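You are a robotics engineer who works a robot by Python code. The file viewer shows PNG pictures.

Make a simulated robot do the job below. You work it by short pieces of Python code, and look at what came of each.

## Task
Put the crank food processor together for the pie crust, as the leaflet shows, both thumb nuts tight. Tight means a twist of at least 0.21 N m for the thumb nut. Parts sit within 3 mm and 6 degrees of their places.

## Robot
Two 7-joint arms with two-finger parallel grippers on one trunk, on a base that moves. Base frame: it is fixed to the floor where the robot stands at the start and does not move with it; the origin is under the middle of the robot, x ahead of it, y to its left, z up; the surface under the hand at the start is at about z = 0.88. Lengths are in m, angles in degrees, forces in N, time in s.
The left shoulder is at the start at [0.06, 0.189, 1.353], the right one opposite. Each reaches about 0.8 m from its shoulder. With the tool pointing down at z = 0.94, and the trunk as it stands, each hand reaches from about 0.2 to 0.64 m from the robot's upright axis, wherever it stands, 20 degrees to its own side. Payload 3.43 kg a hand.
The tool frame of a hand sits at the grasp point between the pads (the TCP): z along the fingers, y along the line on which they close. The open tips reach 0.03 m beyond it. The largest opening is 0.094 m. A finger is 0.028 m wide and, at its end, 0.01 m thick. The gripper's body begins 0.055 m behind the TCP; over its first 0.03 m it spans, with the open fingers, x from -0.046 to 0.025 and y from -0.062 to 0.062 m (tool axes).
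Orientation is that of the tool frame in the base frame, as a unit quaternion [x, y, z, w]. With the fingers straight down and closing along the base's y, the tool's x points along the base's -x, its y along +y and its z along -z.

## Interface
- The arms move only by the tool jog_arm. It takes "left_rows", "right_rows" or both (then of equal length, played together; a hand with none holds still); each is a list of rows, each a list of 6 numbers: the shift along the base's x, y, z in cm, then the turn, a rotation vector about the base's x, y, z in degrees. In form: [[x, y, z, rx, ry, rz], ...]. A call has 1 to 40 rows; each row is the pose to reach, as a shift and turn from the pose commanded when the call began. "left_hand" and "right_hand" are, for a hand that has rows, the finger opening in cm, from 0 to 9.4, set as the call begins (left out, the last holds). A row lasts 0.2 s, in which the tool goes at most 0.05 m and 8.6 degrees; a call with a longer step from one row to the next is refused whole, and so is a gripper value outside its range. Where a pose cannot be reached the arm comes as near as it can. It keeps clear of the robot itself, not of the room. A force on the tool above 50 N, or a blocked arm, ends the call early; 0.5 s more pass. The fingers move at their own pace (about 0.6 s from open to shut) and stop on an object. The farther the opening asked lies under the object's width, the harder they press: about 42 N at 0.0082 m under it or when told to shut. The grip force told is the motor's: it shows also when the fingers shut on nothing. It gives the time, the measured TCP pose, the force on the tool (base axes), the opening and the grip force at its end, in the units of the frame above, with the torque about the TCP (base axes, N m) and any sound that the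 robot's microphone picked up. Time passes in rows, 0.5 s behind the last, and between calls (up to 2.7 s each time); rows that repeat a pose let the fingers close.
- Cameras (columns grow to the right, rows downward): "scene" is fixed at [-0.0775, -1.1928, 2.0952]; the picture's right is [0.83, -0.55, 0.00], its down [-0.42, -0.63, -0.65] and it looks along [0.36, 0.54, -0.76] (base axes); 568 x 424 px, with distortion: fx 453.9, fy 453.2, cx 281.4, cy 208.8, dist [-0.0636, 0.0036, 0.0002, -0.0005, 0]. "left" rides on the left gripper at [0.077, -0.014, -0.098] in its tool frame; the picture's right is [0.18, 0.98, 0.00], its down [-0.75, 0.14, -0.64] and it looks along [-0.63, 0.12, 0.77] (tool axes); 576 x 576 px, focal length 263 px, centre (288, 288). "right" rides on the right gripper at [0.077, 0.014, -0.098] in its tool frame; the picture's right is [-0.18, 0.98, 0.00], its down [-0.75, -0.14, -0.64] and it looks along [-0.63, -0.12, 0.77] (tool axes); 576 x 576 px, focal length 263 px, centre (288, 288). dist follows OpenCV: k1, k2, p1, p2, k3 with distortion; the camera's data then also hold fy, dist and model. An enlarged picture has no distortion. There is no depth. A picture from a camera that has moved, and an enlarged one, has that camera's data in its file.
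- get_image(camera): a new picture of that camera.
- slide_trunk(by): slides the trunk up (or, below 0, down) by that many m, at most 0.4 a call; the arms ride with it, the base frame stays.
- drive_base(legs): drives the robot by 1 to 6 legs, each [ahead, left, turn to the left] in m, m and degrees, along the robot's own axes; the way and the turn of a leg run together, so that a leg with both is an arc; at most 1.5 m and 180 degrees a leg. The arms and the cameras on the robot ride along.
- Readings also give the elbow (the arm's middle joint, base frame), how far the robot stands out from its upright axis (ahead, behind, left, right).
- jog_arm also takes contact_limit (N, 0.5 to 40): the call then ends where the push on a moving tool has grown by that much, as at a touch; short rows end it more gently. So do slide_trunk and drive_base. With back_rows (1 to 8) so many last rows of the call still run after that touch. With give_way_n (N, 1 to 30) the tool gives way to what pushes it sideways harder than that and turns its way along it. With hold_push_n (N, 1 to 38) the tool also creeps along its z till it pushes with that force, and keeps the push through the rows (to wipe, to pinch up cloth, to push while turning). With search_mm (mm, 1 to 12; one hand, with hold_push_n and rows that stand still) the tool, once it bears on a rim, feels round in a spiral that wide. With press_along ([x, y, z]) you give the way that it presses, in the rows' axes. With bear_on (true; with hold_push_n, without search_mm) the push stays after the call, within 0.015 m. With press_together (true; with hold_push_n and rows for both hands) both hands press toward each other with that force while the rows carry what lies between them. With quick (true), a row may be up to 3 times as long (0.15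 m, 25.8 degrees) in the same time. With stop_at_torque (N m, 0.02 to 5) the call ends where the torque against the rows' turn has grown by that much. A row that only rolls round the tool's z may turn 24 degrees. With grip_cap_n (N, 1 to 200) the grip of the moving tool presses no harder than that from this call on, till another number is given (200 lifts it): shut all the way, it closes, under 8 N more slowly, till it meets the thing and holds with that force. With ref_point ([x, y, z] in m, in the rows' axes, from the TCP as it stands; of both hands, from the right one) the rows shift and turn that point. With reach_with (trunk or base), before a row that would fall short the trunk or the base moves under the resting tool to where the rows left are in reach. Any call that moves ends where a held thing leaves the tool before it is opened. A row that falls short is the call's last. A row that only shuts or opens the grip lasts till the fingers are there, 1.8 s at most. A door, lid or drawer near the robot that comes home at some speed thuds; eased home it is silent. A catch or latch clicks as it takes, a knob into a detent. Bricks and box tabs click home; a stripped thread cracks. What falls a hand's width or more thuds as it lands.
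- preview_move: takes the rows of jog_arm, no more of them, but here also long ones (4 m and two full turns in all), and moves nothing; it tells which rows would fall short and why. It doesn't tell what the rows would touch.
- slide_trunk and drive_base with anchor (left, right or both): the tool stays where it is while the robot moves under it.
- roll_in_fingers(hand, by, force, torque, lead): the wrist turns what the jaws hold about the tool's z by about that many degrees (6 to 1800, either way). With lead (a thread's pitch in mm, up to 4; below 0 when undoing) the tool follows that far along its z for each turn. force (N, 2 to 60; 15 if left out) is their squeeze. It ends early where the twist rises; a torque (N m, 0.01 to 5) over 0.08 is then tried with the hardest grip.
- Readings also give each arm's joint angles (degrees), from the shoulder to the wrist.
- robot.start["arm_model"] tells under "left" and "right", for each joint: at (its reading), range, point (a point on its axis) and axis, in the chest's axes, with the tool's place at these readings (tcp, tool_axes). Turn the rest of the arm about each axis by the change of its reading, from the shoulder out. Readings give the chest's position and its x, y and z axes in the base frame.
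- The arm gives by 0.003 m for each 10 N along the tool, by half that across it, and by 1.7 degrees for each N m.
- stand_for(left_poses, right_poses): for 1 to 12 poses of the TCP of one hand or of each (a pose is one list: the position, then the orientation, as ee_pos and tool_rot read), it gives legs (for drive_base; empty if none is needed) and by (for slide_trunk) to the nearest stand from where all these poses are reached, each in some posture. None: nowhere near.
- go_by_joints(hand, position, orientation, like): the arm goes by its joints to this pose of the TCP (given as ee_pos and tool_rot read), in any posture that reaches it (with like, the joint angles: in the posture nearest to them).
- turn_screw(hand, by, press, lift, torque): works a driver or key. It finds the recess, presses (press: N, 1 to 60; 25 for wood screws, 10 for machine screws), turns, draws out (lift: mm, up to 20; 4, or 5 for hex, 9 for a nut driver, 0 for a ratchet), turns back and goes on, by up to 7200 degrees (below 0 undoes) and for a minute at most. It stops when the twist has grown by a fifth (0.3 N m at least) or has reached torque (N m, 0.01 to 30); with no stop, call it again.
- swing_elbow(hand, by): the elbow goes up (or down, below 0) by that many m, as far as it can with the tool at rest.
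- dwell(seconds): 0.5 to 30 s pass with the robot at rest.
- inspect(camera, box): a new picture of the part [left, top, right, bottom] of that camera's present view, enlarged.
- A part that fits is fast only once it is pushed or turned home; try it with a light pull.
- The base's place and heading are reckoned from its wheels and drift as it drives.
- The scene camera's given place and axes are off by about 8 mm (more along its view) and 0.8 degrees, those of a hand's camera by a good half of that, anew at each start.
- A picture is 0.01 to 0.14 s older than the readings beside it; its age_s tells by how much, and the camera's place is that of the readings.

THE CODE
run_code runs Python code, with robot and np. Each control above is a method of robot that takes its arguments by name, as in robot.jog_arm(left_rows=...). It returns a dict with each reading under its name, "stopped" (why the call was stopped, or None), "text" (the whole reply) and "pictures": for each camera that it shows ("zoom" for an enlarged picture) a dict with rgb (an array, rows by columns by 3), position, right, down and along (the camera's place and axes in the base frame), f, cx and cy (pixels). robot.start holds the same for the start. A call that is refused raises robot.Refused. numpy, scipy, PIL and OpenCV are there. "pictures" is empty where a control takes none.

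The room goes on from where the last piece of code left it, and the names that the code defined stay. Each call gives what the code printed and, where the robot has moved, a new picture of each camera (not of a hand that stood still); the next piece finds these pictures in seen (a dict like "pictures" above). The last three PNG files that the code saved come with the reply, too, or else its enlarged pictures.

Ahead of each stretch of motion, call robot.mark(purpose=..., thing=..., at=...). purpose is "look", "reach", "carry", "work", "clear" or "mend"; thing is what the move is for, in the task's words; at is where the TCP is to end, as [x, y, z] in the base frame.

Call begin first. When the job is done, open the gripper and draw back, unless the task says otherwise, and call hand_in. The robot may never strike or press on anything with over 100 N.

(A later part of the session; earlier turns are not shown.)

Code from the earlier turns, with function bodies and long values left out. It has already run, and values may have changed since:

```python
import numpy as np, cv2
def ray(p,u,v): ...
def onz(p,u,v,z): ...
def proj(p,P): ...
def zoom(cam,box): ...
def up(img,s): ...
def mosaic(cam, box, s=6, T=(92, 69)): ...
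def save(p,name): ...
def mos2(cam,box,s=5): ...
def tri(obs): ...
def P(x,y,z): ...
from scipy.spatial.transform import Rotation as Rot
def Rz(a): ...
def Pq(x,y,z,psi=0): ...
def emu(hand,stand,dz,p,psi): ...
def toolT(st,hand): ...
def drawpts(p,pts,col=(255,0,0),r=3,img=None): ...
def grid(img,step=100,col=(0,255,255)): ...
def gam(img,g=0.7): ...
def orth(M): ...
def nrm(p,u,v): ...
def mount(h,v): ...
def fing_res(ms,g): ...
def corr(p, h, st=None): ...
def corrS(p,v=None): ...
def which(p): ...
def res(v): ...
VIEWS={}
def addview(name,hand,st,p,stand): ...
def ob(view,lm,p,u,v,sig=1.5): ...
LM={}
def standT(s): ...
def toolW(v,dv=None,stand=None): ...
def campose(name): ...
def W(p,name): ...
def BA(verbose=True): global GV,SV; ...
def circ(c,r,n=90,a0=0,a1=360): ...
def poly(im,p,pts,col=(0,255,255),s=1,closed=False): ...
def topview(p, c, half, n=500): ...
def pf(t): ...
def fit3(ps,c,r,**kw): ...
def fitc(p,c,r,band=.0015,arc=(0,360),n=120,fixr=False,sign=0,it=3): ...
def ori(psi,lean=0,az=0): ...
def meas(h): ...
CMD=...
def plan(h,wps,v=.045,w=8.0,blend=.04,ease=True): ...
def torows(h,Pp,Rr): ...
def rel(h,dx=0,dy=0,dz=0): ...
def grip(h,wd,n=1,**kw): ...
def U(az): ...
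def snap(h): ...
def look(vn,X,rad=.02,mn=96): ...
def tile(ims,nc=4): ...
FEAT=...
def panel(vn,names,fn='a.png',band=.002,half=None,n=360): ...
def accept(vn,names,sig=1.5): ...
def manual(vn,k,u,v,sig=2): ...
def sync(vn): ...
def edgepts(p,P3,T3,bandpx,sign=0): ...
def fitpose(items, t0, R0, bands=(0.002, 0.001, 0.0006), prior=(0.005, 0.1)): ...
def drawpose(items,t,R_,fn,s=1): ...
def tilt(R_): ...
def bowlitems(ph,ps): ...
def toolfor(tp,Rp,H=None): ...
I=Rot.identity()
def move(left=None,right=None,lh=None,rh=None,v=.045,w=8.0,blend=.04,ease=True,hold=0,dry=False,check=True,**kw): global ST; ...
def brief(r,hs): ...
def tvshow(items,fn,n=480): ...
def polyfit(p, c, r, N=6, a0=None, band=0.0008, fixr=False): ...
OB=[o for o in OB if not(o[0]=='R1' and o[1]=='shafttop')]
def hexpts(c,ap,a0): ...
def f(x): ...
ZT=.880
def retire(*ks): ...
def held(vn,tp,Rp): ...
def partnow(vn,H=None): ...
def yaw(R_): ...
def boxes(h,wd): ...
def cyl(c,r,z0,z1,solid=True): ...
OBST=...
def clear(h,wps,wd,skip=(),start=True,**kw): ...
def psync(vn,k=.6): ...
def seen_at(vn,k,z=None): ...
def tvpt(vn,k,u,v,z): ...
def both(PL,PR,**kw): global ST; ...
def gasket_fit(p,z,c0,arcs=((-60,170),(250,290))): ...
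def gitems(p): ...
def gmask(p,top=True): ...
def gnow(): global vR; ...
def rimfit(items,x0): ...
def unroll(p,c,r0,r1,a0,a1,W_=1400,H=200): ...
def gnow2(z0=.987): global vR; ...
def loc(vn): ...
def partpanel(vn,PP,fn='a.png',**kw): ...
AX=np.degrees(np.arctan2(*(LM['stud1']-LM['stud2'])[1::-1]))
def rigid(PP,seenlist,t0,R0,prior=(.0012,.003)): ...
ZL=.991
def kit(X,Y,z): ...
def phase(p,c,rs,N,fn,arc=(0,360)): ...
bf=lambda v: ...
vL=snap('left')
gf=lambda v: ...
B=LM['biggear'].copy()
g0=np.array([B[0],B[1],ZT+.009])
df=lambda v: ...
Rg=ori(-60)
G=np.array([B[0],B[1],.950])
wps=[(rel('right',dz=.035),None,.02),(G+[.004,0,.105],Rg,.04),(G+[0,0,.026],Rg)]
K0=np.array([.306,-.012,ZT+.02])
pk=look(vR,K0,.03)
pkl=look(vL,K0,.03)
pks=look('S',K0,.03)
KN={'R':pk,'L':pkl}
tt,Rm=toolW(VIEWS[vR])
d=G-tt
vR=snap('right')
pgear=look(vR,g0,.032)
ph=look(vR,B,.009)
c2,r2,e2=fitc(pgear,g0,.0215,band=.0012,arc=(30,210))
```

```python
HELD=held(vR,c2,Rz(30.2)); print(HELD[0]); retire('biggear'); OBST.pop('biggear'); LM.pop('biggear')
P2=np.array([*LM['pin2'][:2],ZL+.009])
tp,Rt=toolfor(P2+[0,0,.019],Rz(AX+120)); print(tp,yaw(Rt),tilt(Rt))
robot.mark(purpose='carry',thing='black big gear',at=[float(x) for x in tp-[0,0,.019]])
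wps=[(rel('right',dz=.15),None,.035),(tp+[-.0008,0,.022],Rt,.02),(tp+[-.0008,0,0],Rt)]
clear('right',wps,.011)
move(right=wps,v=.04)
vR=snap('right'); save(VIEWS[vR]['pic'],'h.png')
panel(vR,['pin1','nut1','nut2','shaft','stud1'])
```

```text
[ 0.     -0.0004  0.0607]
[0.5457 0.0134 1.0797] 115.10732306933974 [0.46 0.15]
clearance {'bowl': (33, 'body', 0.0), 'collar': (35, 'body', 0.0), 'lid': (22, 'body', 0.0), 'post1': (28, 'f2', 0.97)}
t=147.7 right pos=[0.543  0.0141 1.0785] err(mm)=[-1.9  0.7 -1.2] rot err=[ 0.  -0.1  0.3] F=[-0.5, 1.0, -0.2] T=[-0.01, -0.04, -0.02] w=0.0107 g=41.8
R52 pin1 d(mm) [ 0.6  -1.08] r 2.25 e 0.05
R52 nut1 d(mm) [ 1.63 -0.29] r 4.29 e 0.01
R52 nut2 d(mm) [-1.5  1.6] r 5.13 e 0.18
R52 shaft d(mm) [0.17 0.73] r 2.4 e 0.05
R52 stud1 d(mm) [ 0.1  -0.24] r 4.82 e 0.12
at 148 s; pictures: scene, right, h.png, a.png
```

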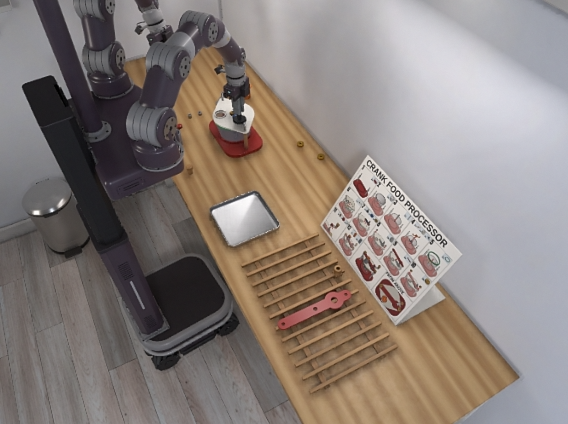

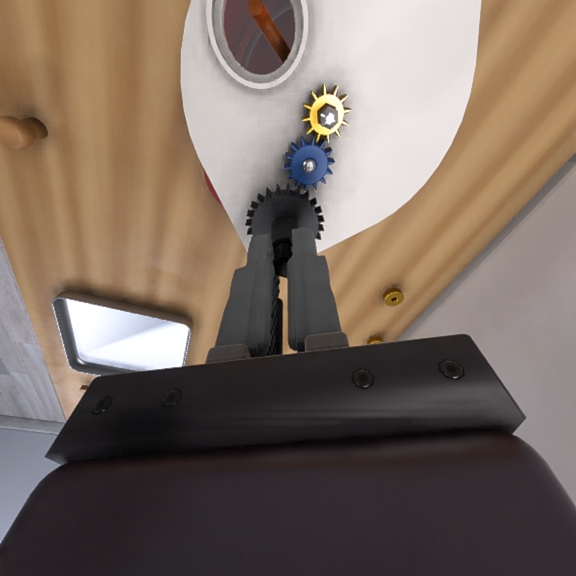

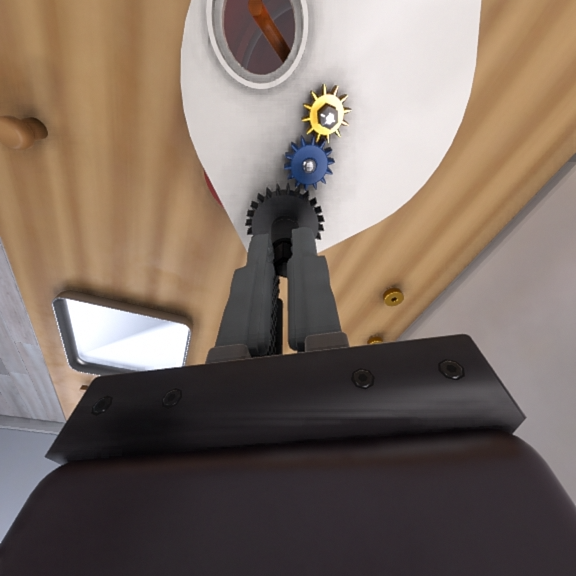

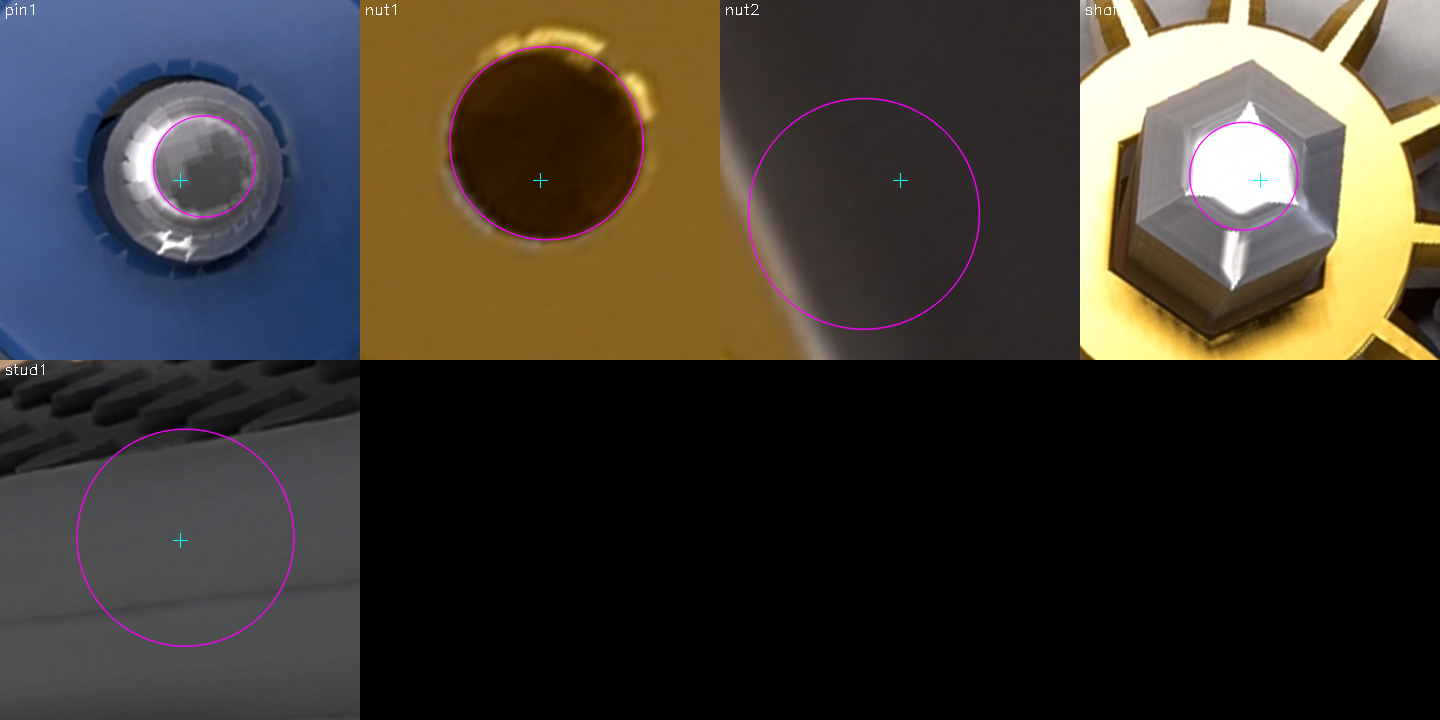

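```python
accept(vR,['pin1','nut1'],1.5); loc(vR)
t,R_=partnow(vR); print('gear',t,(t-LM['pin2'])*1000,yaw(R_),tilt(R_))
pgear=look(vR,t,.032); c2,r2,e2=fitc(pgear,t,.0215,band=.001,arc=(30,200)); print(c2,r2,e2)
print('big',phase(pgear,c2,[.023,.024,.025],24,lambda v:v.sum(1),arc=(30,210)),'want',AX%15)
b0=np.array([*LM['pin1'][:2],ZL+.009]); pb=look(vR,b0,.02); cb,rb,eb=fitc(pb,b0,.0115,band=.001); print(cb,rb,eb)
print('blue',phase(pb,cb,[.0125,.0135,.0145],14,bf),'want',(AX+90)%(360/14))
tvshow([(pgear,t,.03,'gear'),(pb,b0,.02,'blue')],'a.png')
vL=snap('left'); save(look(vL,LM['pin2']+[0,0,.01],.04),'b.png'); save(look('S',LM['pin2']+[0,0,.01],.04),'c.png')
```

```text
loc R52 [-0.61  0.9  -0.33 -0.45  0.65 -2.03] res [0.8 1.5]
gear [0.5433 0.0151 1.0173] [-2.5053  1.6423 13.2831] 25.06531661512083 [-0.04 -0.04]
[0.5434 0.0151 1.0173] 0.021455007874812443 2.5703619846800807e-05
big [11.1 11.1 11.7] want 9.92611380782408
[0.5497 0.0512 1.    ] 0.01154585381116814 3.46975532267528e-05
blue [21.1 21.1 20.9] want 20.640399522109796
at 148 s; pictures: a.png, b.png, c.png
```

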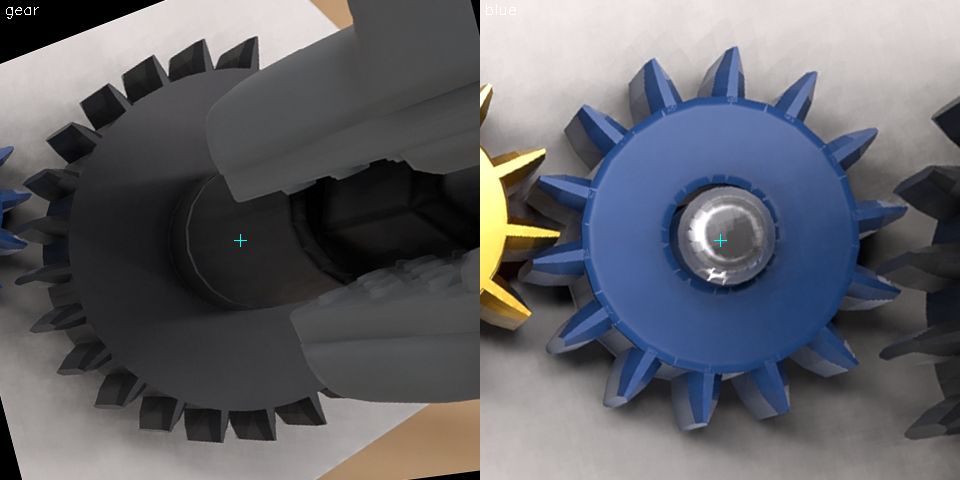

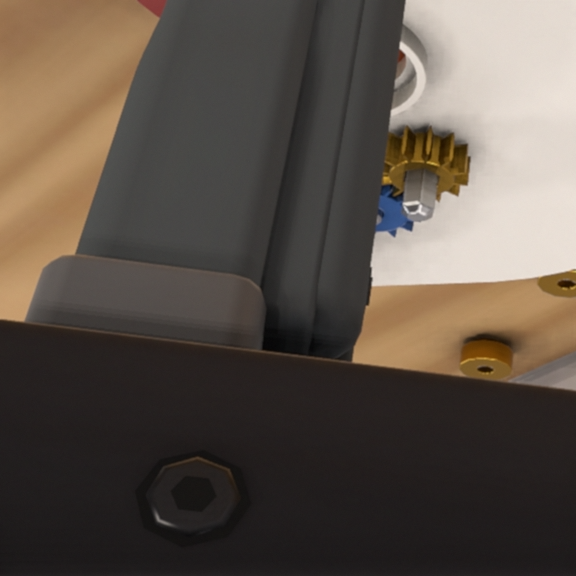

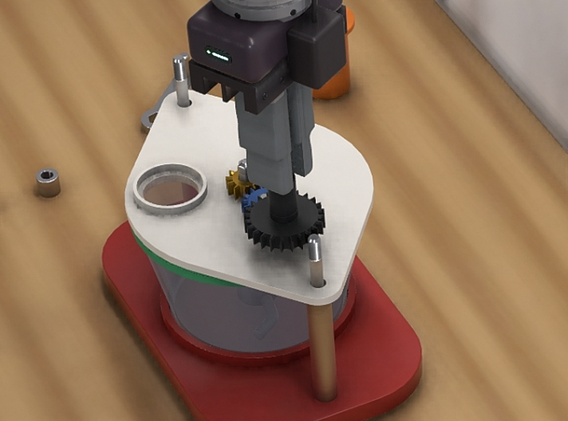

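```python
move(right=[(rel('right',.0019,-.0012,-.0015),Rz(-.6)*CMD['right'][1])],v=.003)
vR=snap('right'); panel(vR,['pin1','nut1'],'b.png'); accept(vR,['pin1','nut1'],1.5); loc(vR)
t,R_=partnow(vR); print('gear',t,(t-LM['pin2'])*1000,yaw(R_),tilt(R_))
```

```text
t=148.2 right pos=[0.5456 0.0132 1.0772] err(mm)=[-1.2  1.  -1. ] rot err=[-0.1  0.1  0.1] F=[0.3, 0.1, -0.4] T=[-0.02, 0.03, -0.02] w=0.0107 g=42.2
R54 pin1 d(mm) [-0.01 -0.89] r 2.18 e 0.04
R54 nut1 d(mm) [0.03 0.01] r 4.28 e 0.06
loc R54 [-0.08  0.84  0.09 -0.53 -0.14 -1.09] res [0.7 0.9]
gear [0.5464 0.0133 1.0163] [ 0.5917 -0.086  12.3007] 24.353076675355307 [0.15 0.14]
at 148 s; pictures: scene, right, b.png
```

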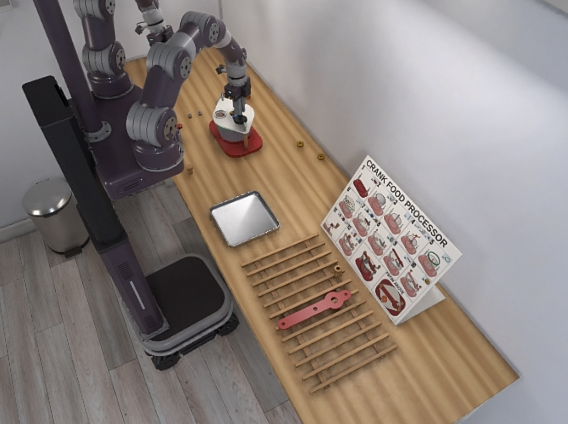

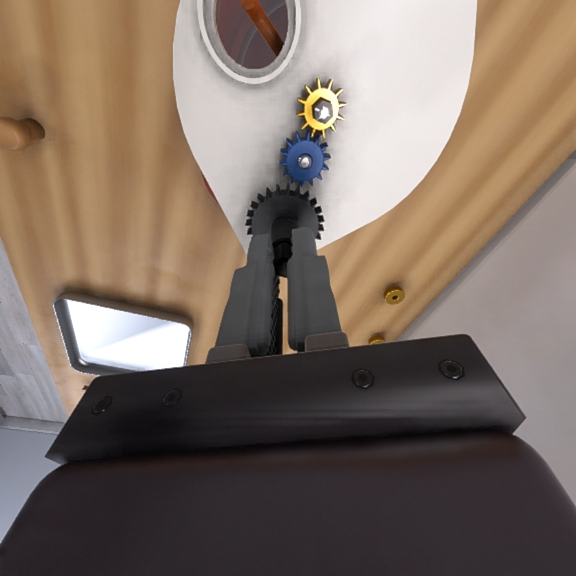

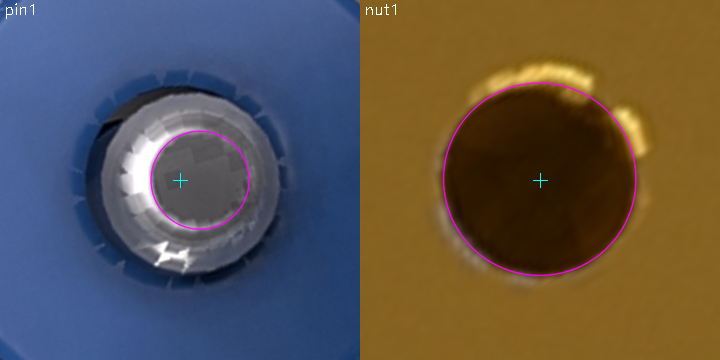

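```python
move(right=[(rel('right',-.0001,0,-(t[2]-(ZL+.009))),None)],v=.005,contact_limit=5)
vR=snap('right'); panel(vR,['pin1','nut1'],'b.png'); accept(vR,['pin1','nut1'],1.5); loc(vR)
t,R_=partnow(vR); print('gear',t,(t-LM['pin2'])*1000,yaw(R_),tilt(R_))
save(np.hstack([look(vR,t+[0,.02,0],.04)['rgb'],cv2.resize(look('S',LM['pin2'],.04)['rgb'],(768,576))]),'a.png')
```

```text
t=149.7 right pos=[0.5456 0.0136 1.0624] err(mm)=[-1.1  1.4  0.5] rot err=[-0.1  0.1 -0. ] F=[-0.9, -1.3, 2.4] T=[-0.03, -0.02, 0.0] w=0.0107 g=42.1
R55 pin1 d(mm) [ 0.86 -1.74] r 2.57 e 0.05
R55 nut1 d(mm) [ 0.68 -0.53] r 4.28 e 0.01
loc R55 [-0.89  1.64  0.07 -0.83 -0.24 -1.15] res [0.9 1.3]
gear [0.546  0.0144 1.0014] [ 0.174   0.9296 -2.5586] 24.29816482308317 [0.05 0.22]
at 150 s; pictures: scene, right, b.png, a.png
```

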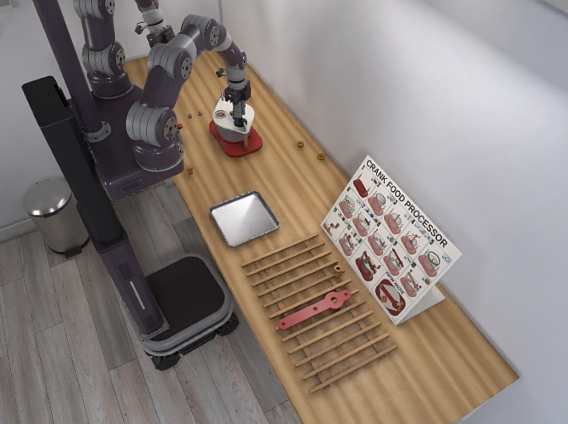

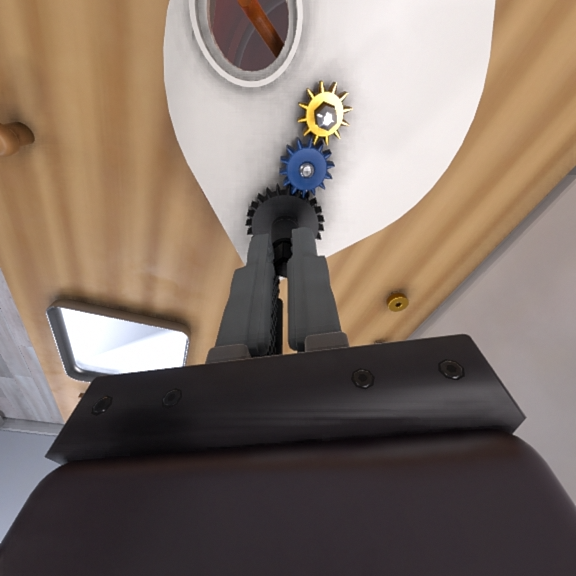

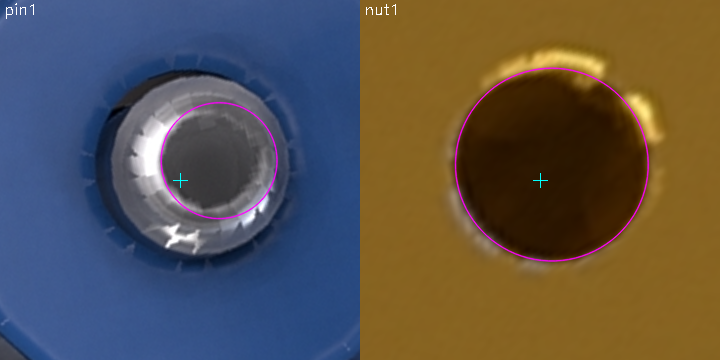

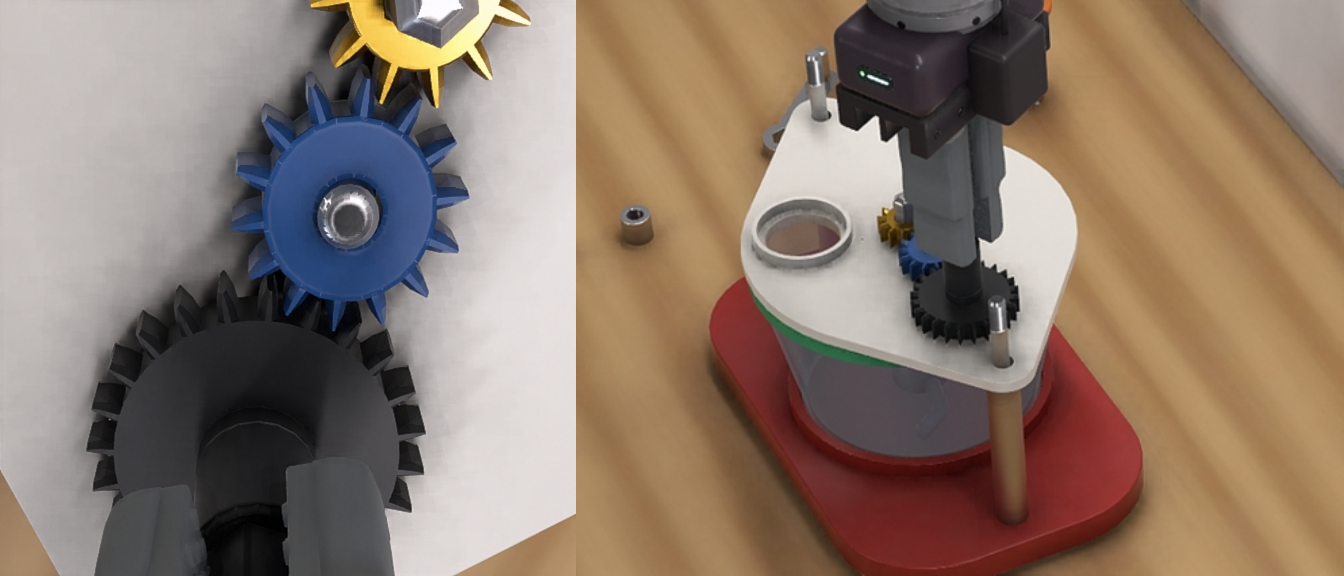

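```python
BG=np.array([LM['pin2'][0],LM['pin2'][1],ZL+.0547])
OBST['biggear']=np.vstack([cyl(BG,.026,ZL,ZL+.009),cyl(BG,.009,ZL,ZL+.0375),cyl(BG,.007,ZL+.0375,ZL+.0547)]); OBST.pop('pin2')
BRA=np.degrees(np.arctan2(*(LM['br_h4']-LM['br_h1'])[[1,0]])); print(BRA)
GB=LM['br_h2']+U(BRA)*(-.010); GB[2]=.9013-.005+.03
wR=[(rel('right',dz=.03),None,.02),(np.array([.45,-.36,1.075]),ori(-35),.15),(GB+[0,0,.06],ori(BRA),.05),(GB+[0,0,.022],ori(BRA))]
RgL=ori(AX); GS=LM['sp2']+U(AX)*.003; GS[2]=ZT+.0035+.03
wL=[(GS+[-.01,.01,.10],RgL,.05),(GS+[0,0,.024],RgL)]
clear('left',wL,.034); clear('right',wR,.044,skip=('biggear',))
move(left=wL,right=wR,dry=True)
tS=np.array([*LM['stud1'][:2],1.024])+U(AX)*.003
move(left=wL+[(GS+[0,0,.16],None),(tS+[0,0,.06],None),(tS,None)],dry=True)
tvshow([(look('S',LM['br_h2'],.13),LM['br_h2'],.13,'bridge')],'a.png',n=800)
```

```text
-6.298266023192009
clearance {'lid': (32, 'body', 0.97)}
clearance {'post1': (20, 'f2', 0.0)}
20 rows every row is in reach
18 rows left hand would fall short: row 14, 15, 16, 17, 18 (row 14: the arm would meet the other arm; short by 0.024 m and 0.0 degrees; no clear posture reaches the last pose from here; it does with the base 0.071 m ahead and -0.071 to the left; it does with the tool turned by [19.0, -23.0, 0.0] degrees about the base axes; with reach_with the robot looks for a place from which the rows are in reach)
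at 150 s; pictures: scene, a.png
```

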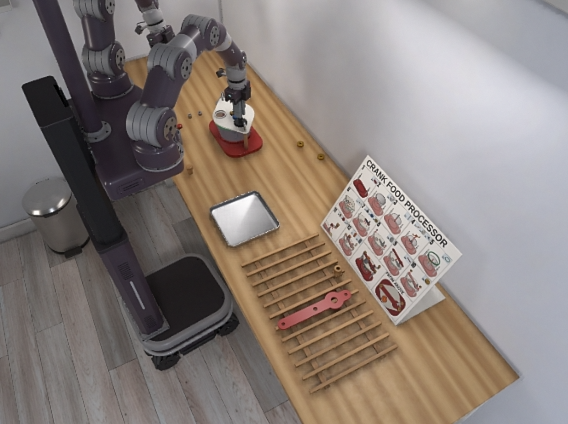

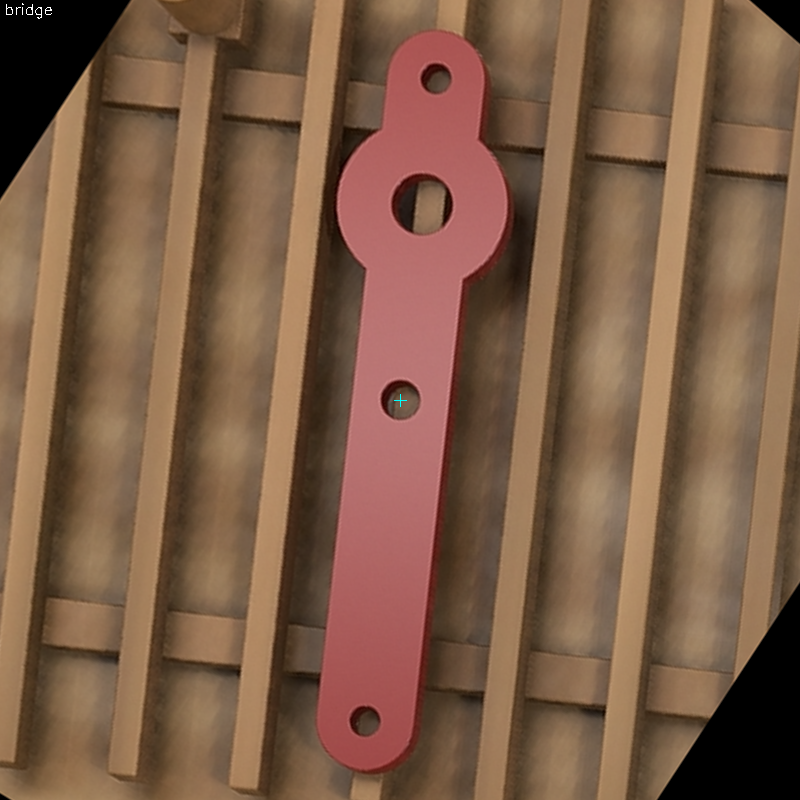

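```python
robot.mark(purpose='clear',thing='black big gear',at=[float(x) for x in rel('right',dz=.03)])
grip('right',4.3)
robot.mark(purpose='reach',thing='first grey spacer',at=[float(x) for x in GS])
move(left=wL,right=wR,lh=3.0)
vL=snap('left'); vR=snap('right'); save(np.hstack([VIEWS[vL]['pic']['rgb'],VIEWS[vR]['pic']['rgb']]),'h.png')
panel(vL,['sp1','sp2','crankhex','crankpin','tube'],'a.png',band=.003)
panel(vR,['br_h1','br_h2','br_h3','br_h4'],'b.png',band=.004)
```

```text
t=150.3 right pos=[0.5465 0.0133 1.0613] err(mm)=[-0.2  1.1 -0.6] rot err=[-0.1  0.1  0.1] F=[-0.1, 0.0, -1.0] T=[-0.03, -0.01, -0.04] w=0.0427 g=0.1
t=155.5 left pos=[0.4927 0.2849 0.9379] err(mm)=[-1.3  4.9  0.4] rot err=[ 0.2 -0.  -0.1] F=[-0.6, 0.8, -0.3] T=[-0.02, 0.03, 0.0] w=0.0295 g=0.0
 right pos=[ 0.3482 -0.733   0.948 ] err(mm)=[ 0.8  1.  -0.3] rot err=[ 0.   0.  -0.1] F=[0.5, 0.7, -0.2] T=[0.01, -0.02, -0.01] w=0.0427 g=0.0
L56 sp1 d(mm) [0.54 1.86] r 7.7 e 0.04
L56 sp2 d(mm) [0.49 1.92] r 7.63 e 0.07
L56 crankhex d(mm) [0.61 1.58] r 12.27 e 0.04
L56 crankpin d(mm) [ 1.55 -3.41] r 2.72 e 0.1
L56 tube d(mm) [1.02 2.24] r 20.92 e 0.06
R57 br_h1 d(mm) [0.59 1.36] r 4.89 e 0.04
R57 br_h2 d(mm) [0.59 1.45] r 6.43 e 0.06
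R57 br_h3 d(mm) [0.35 1.48] r 9.88 e 0.06
R57 br_h4 d(mm) [0.33 1.46] r 4.93 e 0.04
at 156 s; pictures: scene, right, left, h.png, a.png, b.png
```

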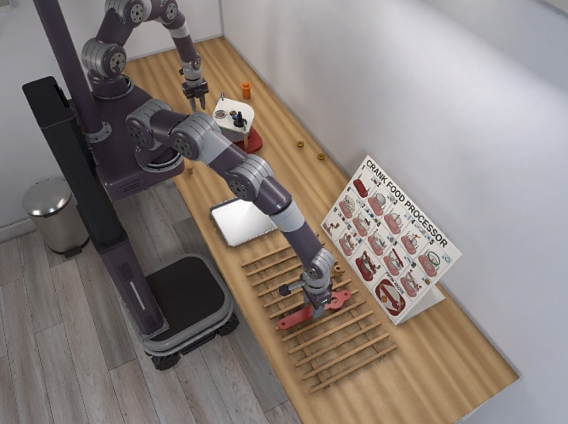

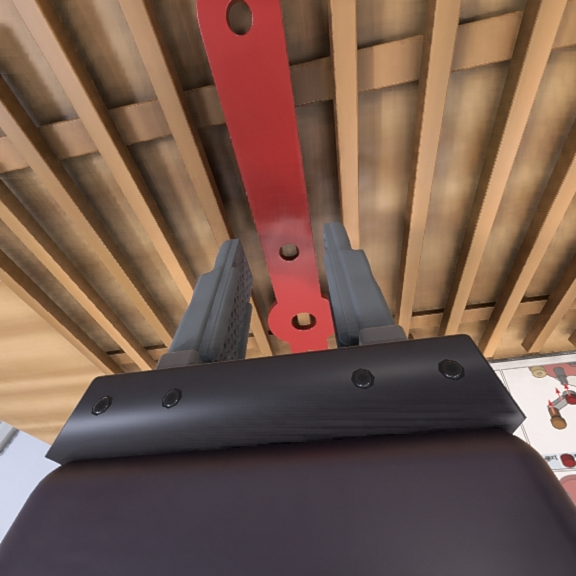

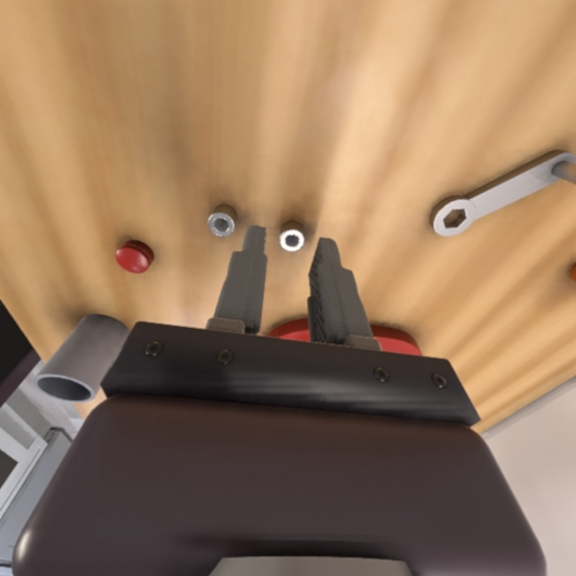

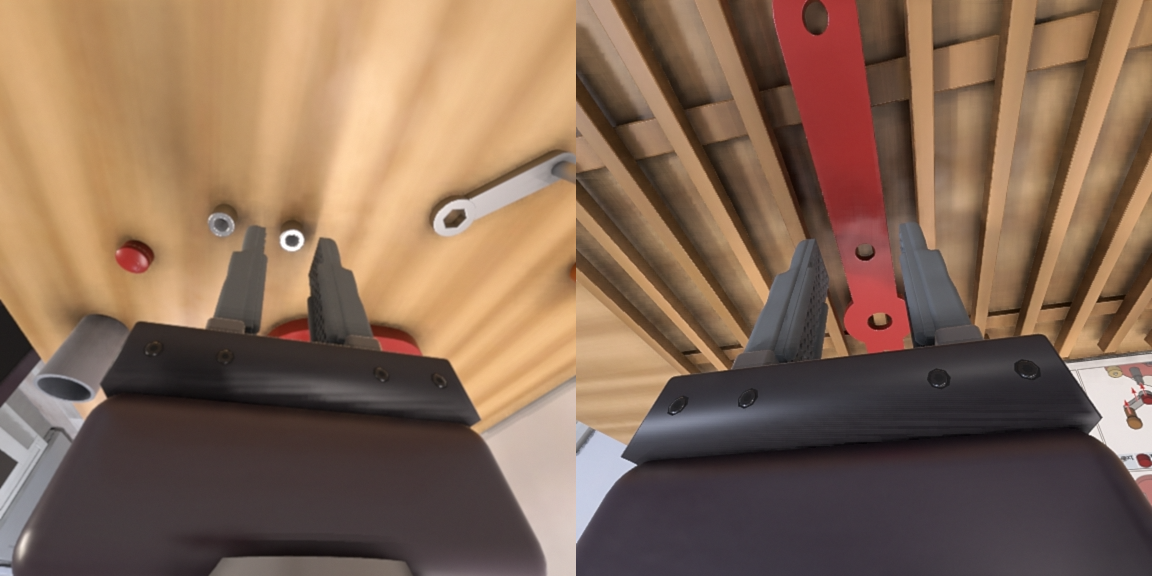

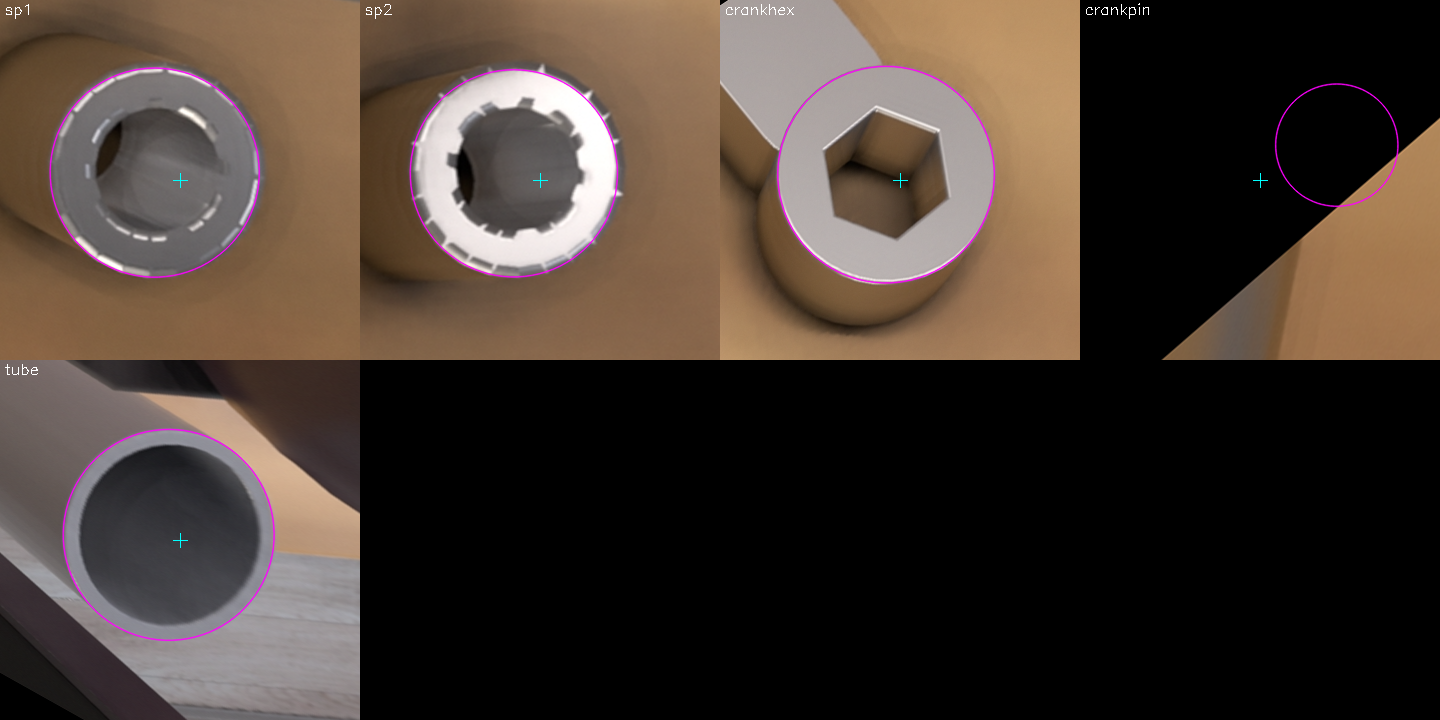

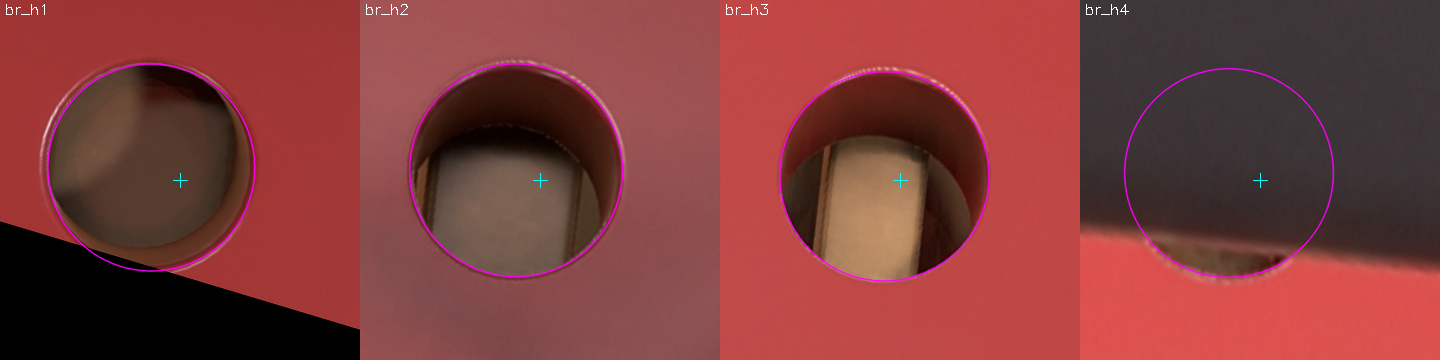

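```python
accept(vL,['sp1','sp2','crankhex','tube'],1.5); loc(vL)
accept(vR,['br_h1','br_h2','br_h3'],1.5); loc(vR)
tt,Rm=toolW(VIEWS[vL]); d=GS-tt; print(d)
CAP0=np.array([.386,.254,.889]); CAPV={'L56':look(vL,CAP0,.018)}
move(left=[(rel('left',d[0]*.7,d[1]*.7,d[2]),None)],v=.012)
grip('left',0,2)
vL=snap('left'); panel(vL,['sp1','sp2','crankhex'],'a.png',band=.003); accept(vL,['sp1','crankhex']); loc(vL)
cs=seen_at(vL,'sp2'); print(cs,cs-LM['sp2']); HELD=held(vL,cs,I); print(HELD[0])
save(np.hstack([CAPV['L56']['rgb'],look(vL,cs,.025)['rgb']]),'b.png')
```

```text
loc L56 [-0.51 -1.64  0.19 -0.39  0.59  0.06] res [0.5 0.7 0.8 0.3]
loc R57 [-0.57 -1.37  0.12 -0.2  -0.04 -0.2 ] res [0.  0.5 0.4]
[ 0.0018 -0.0032 -0.0239]
t=156.8 left pos=[0.4941 0.2828 0.9123] err(mm)=[-1.1  5.  -1.3] rot err=[ 0.2 -0.  -0.1] F=[-0.9, -0.3, -0.2] T=[0.01, -0.01, 0.0] w=0.0295 g=0.1
t=157.5 left pos=[0.4936 0.2807 0.9131] err(mm)=[-1.7  2.9 -0.5] rot err=[ 0.2 -0.  -0.1] F=[-0.3, 0.3, 0.6] T=[0.01, 0.0, -0.02] w=0.0144 g=42.1
L58 sp1 d(mm) [-0.26  1.01] r 7.71 e 0.05
L58 sp2 d(mm) [0.06 0.79] r 7.56 e 0.11
L58 crankhex d(mm) [0.23 0.65] r 12.34 e 0.03
loc L58 [ 0.18 -0.97 -0.25 -0.12  0.58  0.75] res [0.8 0.6]
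[0.4944 0.283  0.8927] [ 0.0002 -0.      0.    ]
[0.0022 0.0007 0.0196]
at 158 s; pictures: scene, left, a.png, b.png
```

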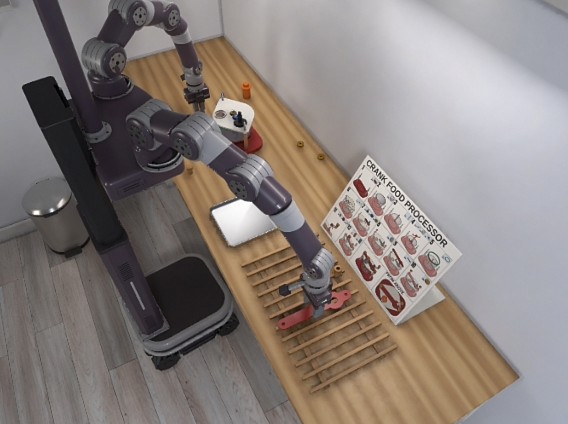

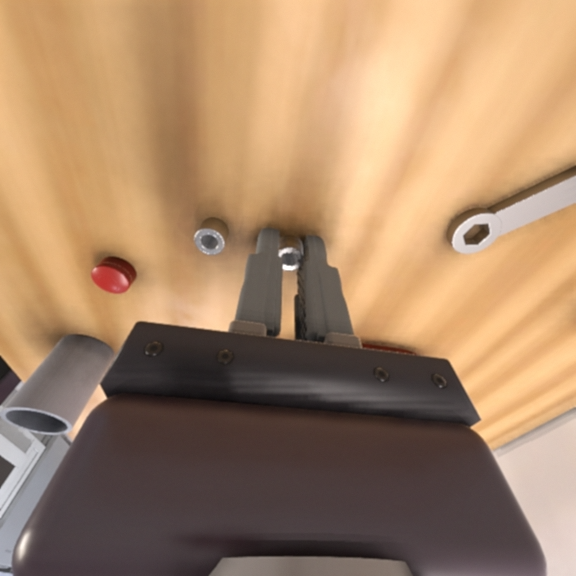

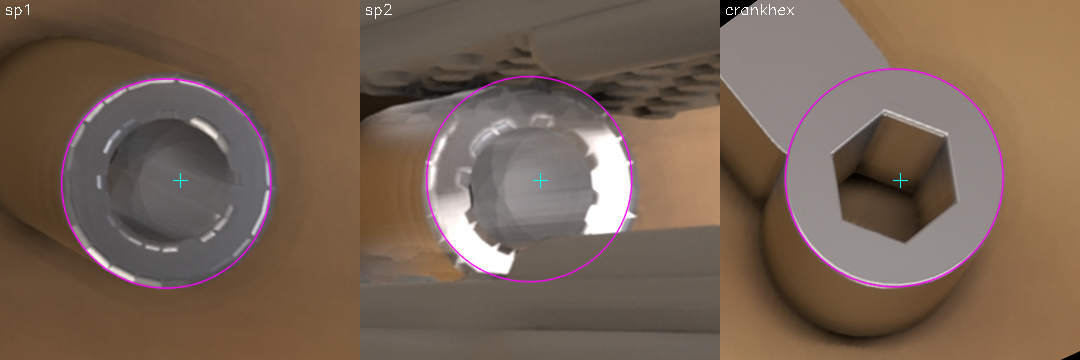

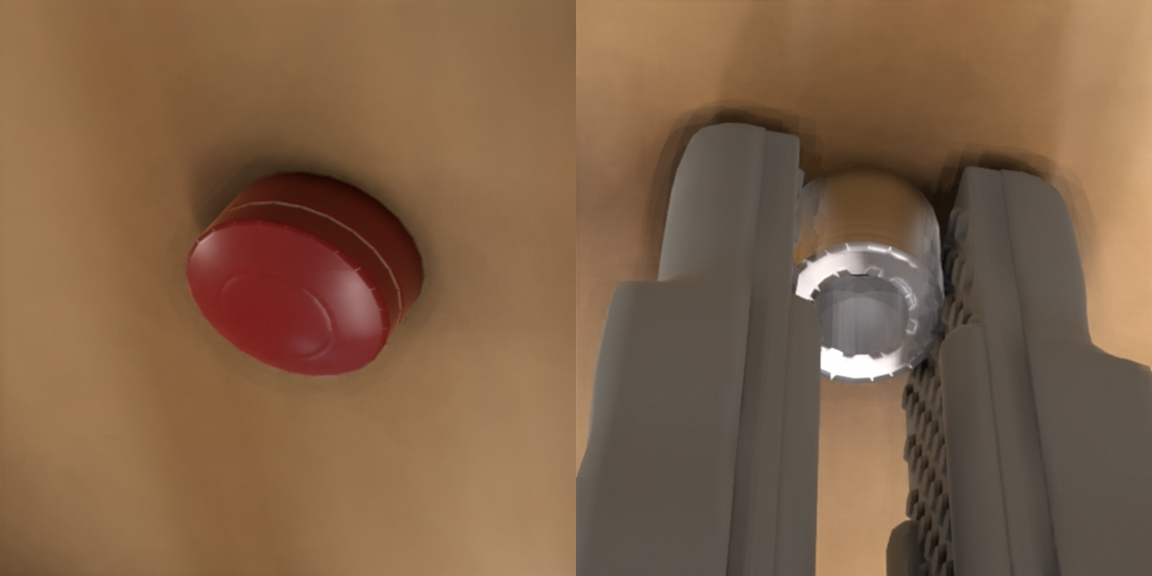

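```python
retire('sp2'); SPZ=LM['sp2'][2]-ZT
tp,Rt=toolfor(LM['stud1']+[0,0,.022+SPZ],I); print(tp,yaw(Rt),tilt(Rt))
robot.mark(purpose='carry',thing='first grey spacer',at=[float(tp[0]),float(tp[1]),1.0235])
wps=[(rel('left',dz=.185),None,.05),(tp+[0,0,.022],Rt,.02),(tp,Rt)]
clear('left',wps,.015)
move(left=wps)
vL=snap('left'); save(VIEWS[vL]['pic'],'h.png')
t,R_=partnow(vL); LM['_sp']=t; FEAT['_sp']=.0077; LM['_hex']=BG.copy(); FEAT['_hex']=.0043
panel(vL,['stud1','_sp','pin1','_hex','nut1','nut2','shaft'],band=.003)
```

```text
[ 0.5408 -0.03    1.0818] 84.9064817942751 [0.   0.16]
clearance {'lid': (30, 'body', 0.0), 'biggear': (24, 'f1', 0.98), 'post1': (24, 'f1', 0.98)}
t=160.6 left pos=[ 0.5386 -0.0241  1.0829] err(mm)=[-2.1  6.   1.1] rot err=[ 0.   0.2 -0.1] F=[-0.2, 1.1, -0.2] T=[-0.01, -0.01, 0.01] w=0.0144 g=41.1
L59 stud1 d(mm) [-2.19  1.9 ] r 3.01 e 0.03
L59 _sp d(mm) [-0.39 -0.02] r 7.4 e 0.1
L59 pin1 d(mm) [-2.44  0.72] r 2.44 e 0.03
L59 _hex d(mm) [-2.11 -1.31] r 4.09 e 0.13
L59 nut1 d(mm) [-2.86  1.5 ] r 4.25 e 0.0
L59 nut2 d(mm) [-3.36  2.05] r 4.14 e 0.07
L59 shaft d(mm) [-2.43  2.04] r 2.42 e 0.07
at 161 s; pictures: scene, left, h.png, a.png
```

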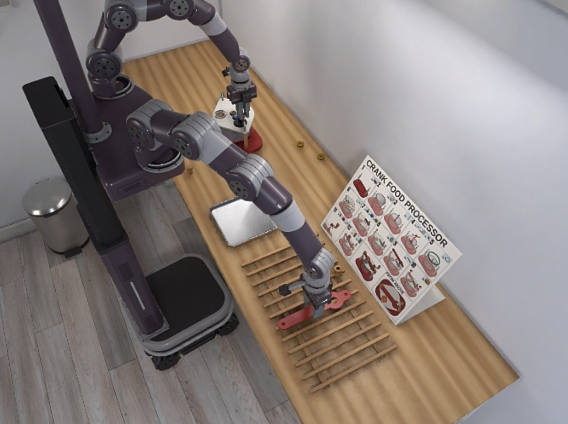

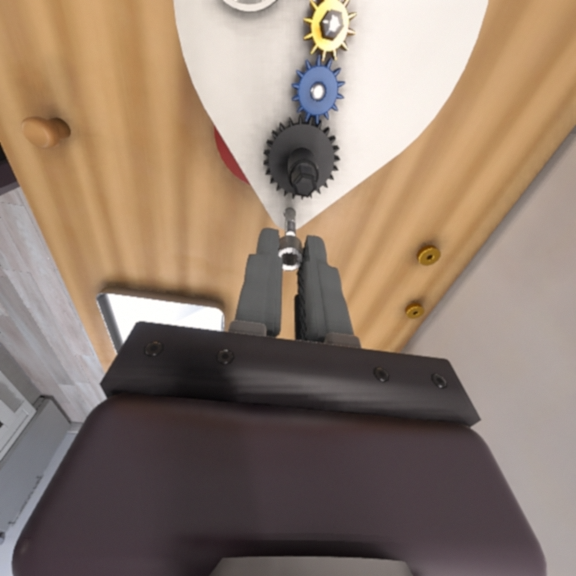

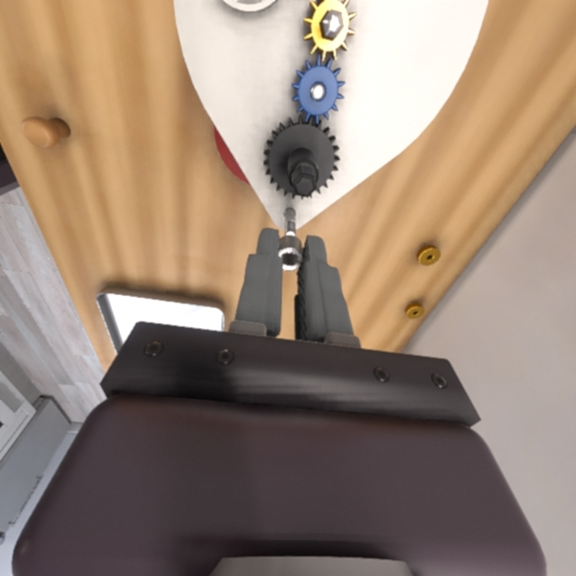

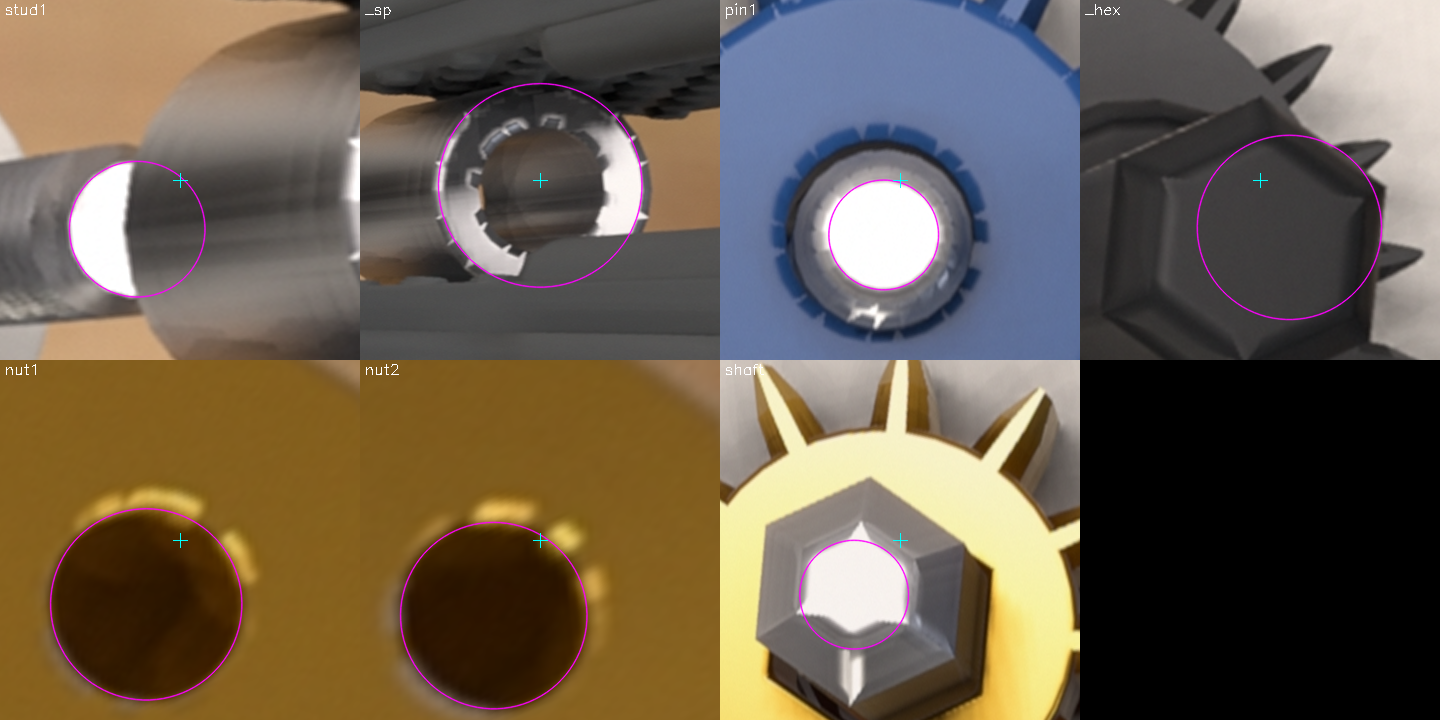

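```python
accept(vL,['stud1','nut1','nut2'],1.5); loc(vL)
retire('pin1','pin2'); LM['pin1']=seen_at(vL,'pin1'); print('pin1',LM['pin1'],LM['pin1']-kit(.026,0,1.004))
HX=tvpt(vL,'_hex',1259,249,BG[2]); print('hex',HX,HX-kit(.064,0,BG[2]))
cs=seen_at(vL,'_sp',partnow(vL)[0][2]); t,R_=partnow(vL); t=(t+cs)/2; HELD=held(vL,t,R_); d=LM['stud1']-t; print(d,tilt(R_))
move(left=[(rel('left',d[0]*.75,d[1]*.75,d[2]+SPZ+.004),None)],v=.008)
vL=snap('left'); panel(vL,['pin1','nut1','nut2'],band=.004); accept(vL,['pin1','nut1','nut2']); loc(vL)
t,R_=partnow(vL); print((t-LM['stud1'])*1000,tilt(R_))
```

```text
loc L59 [ 2.03 -1.18  0.98 -0.01 -0.49  0.87] res [0.8 0.4 0.5]
pin1 [0.5489 0.0508 1.004 ] [0.0002 0.     0.    ]
hex [0.5449 0.012  1.0457] [-0.0004 -0.0009  0.    ]
[ 0.0008 -0.0051 -0.0363] [ 0.09 -0.01]
t=161.6 left pos=[ 0.5403 -0.0289  1.0618] err(mm)=[-1.   5.  -0.4] rot err=[ 0.1  0.1 -0.2] F=[0.9, -0.3, 0.2] T=[0.0, 0.01, 0.0] w=0.0144 g=41.3
L60 pin1 d(mm) [-0.2   1.32] r 2.43 e 0.03
L60 nut1 d(mm) [-0.64  1.56] r 4.26 e 0.03
L60 nut2 d(mm) [-1.06  2.01] r 4.14 e 0.07
loc L60 [ 0.18 -1.25  0.36 -0.55 -0.54  0.34] res [0.3 0.1 0.5]
[-0.4062 -0.0225 14.7708] [ 0.01 -0.01]
at 162 s; pictures: scene, left, a.png
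```

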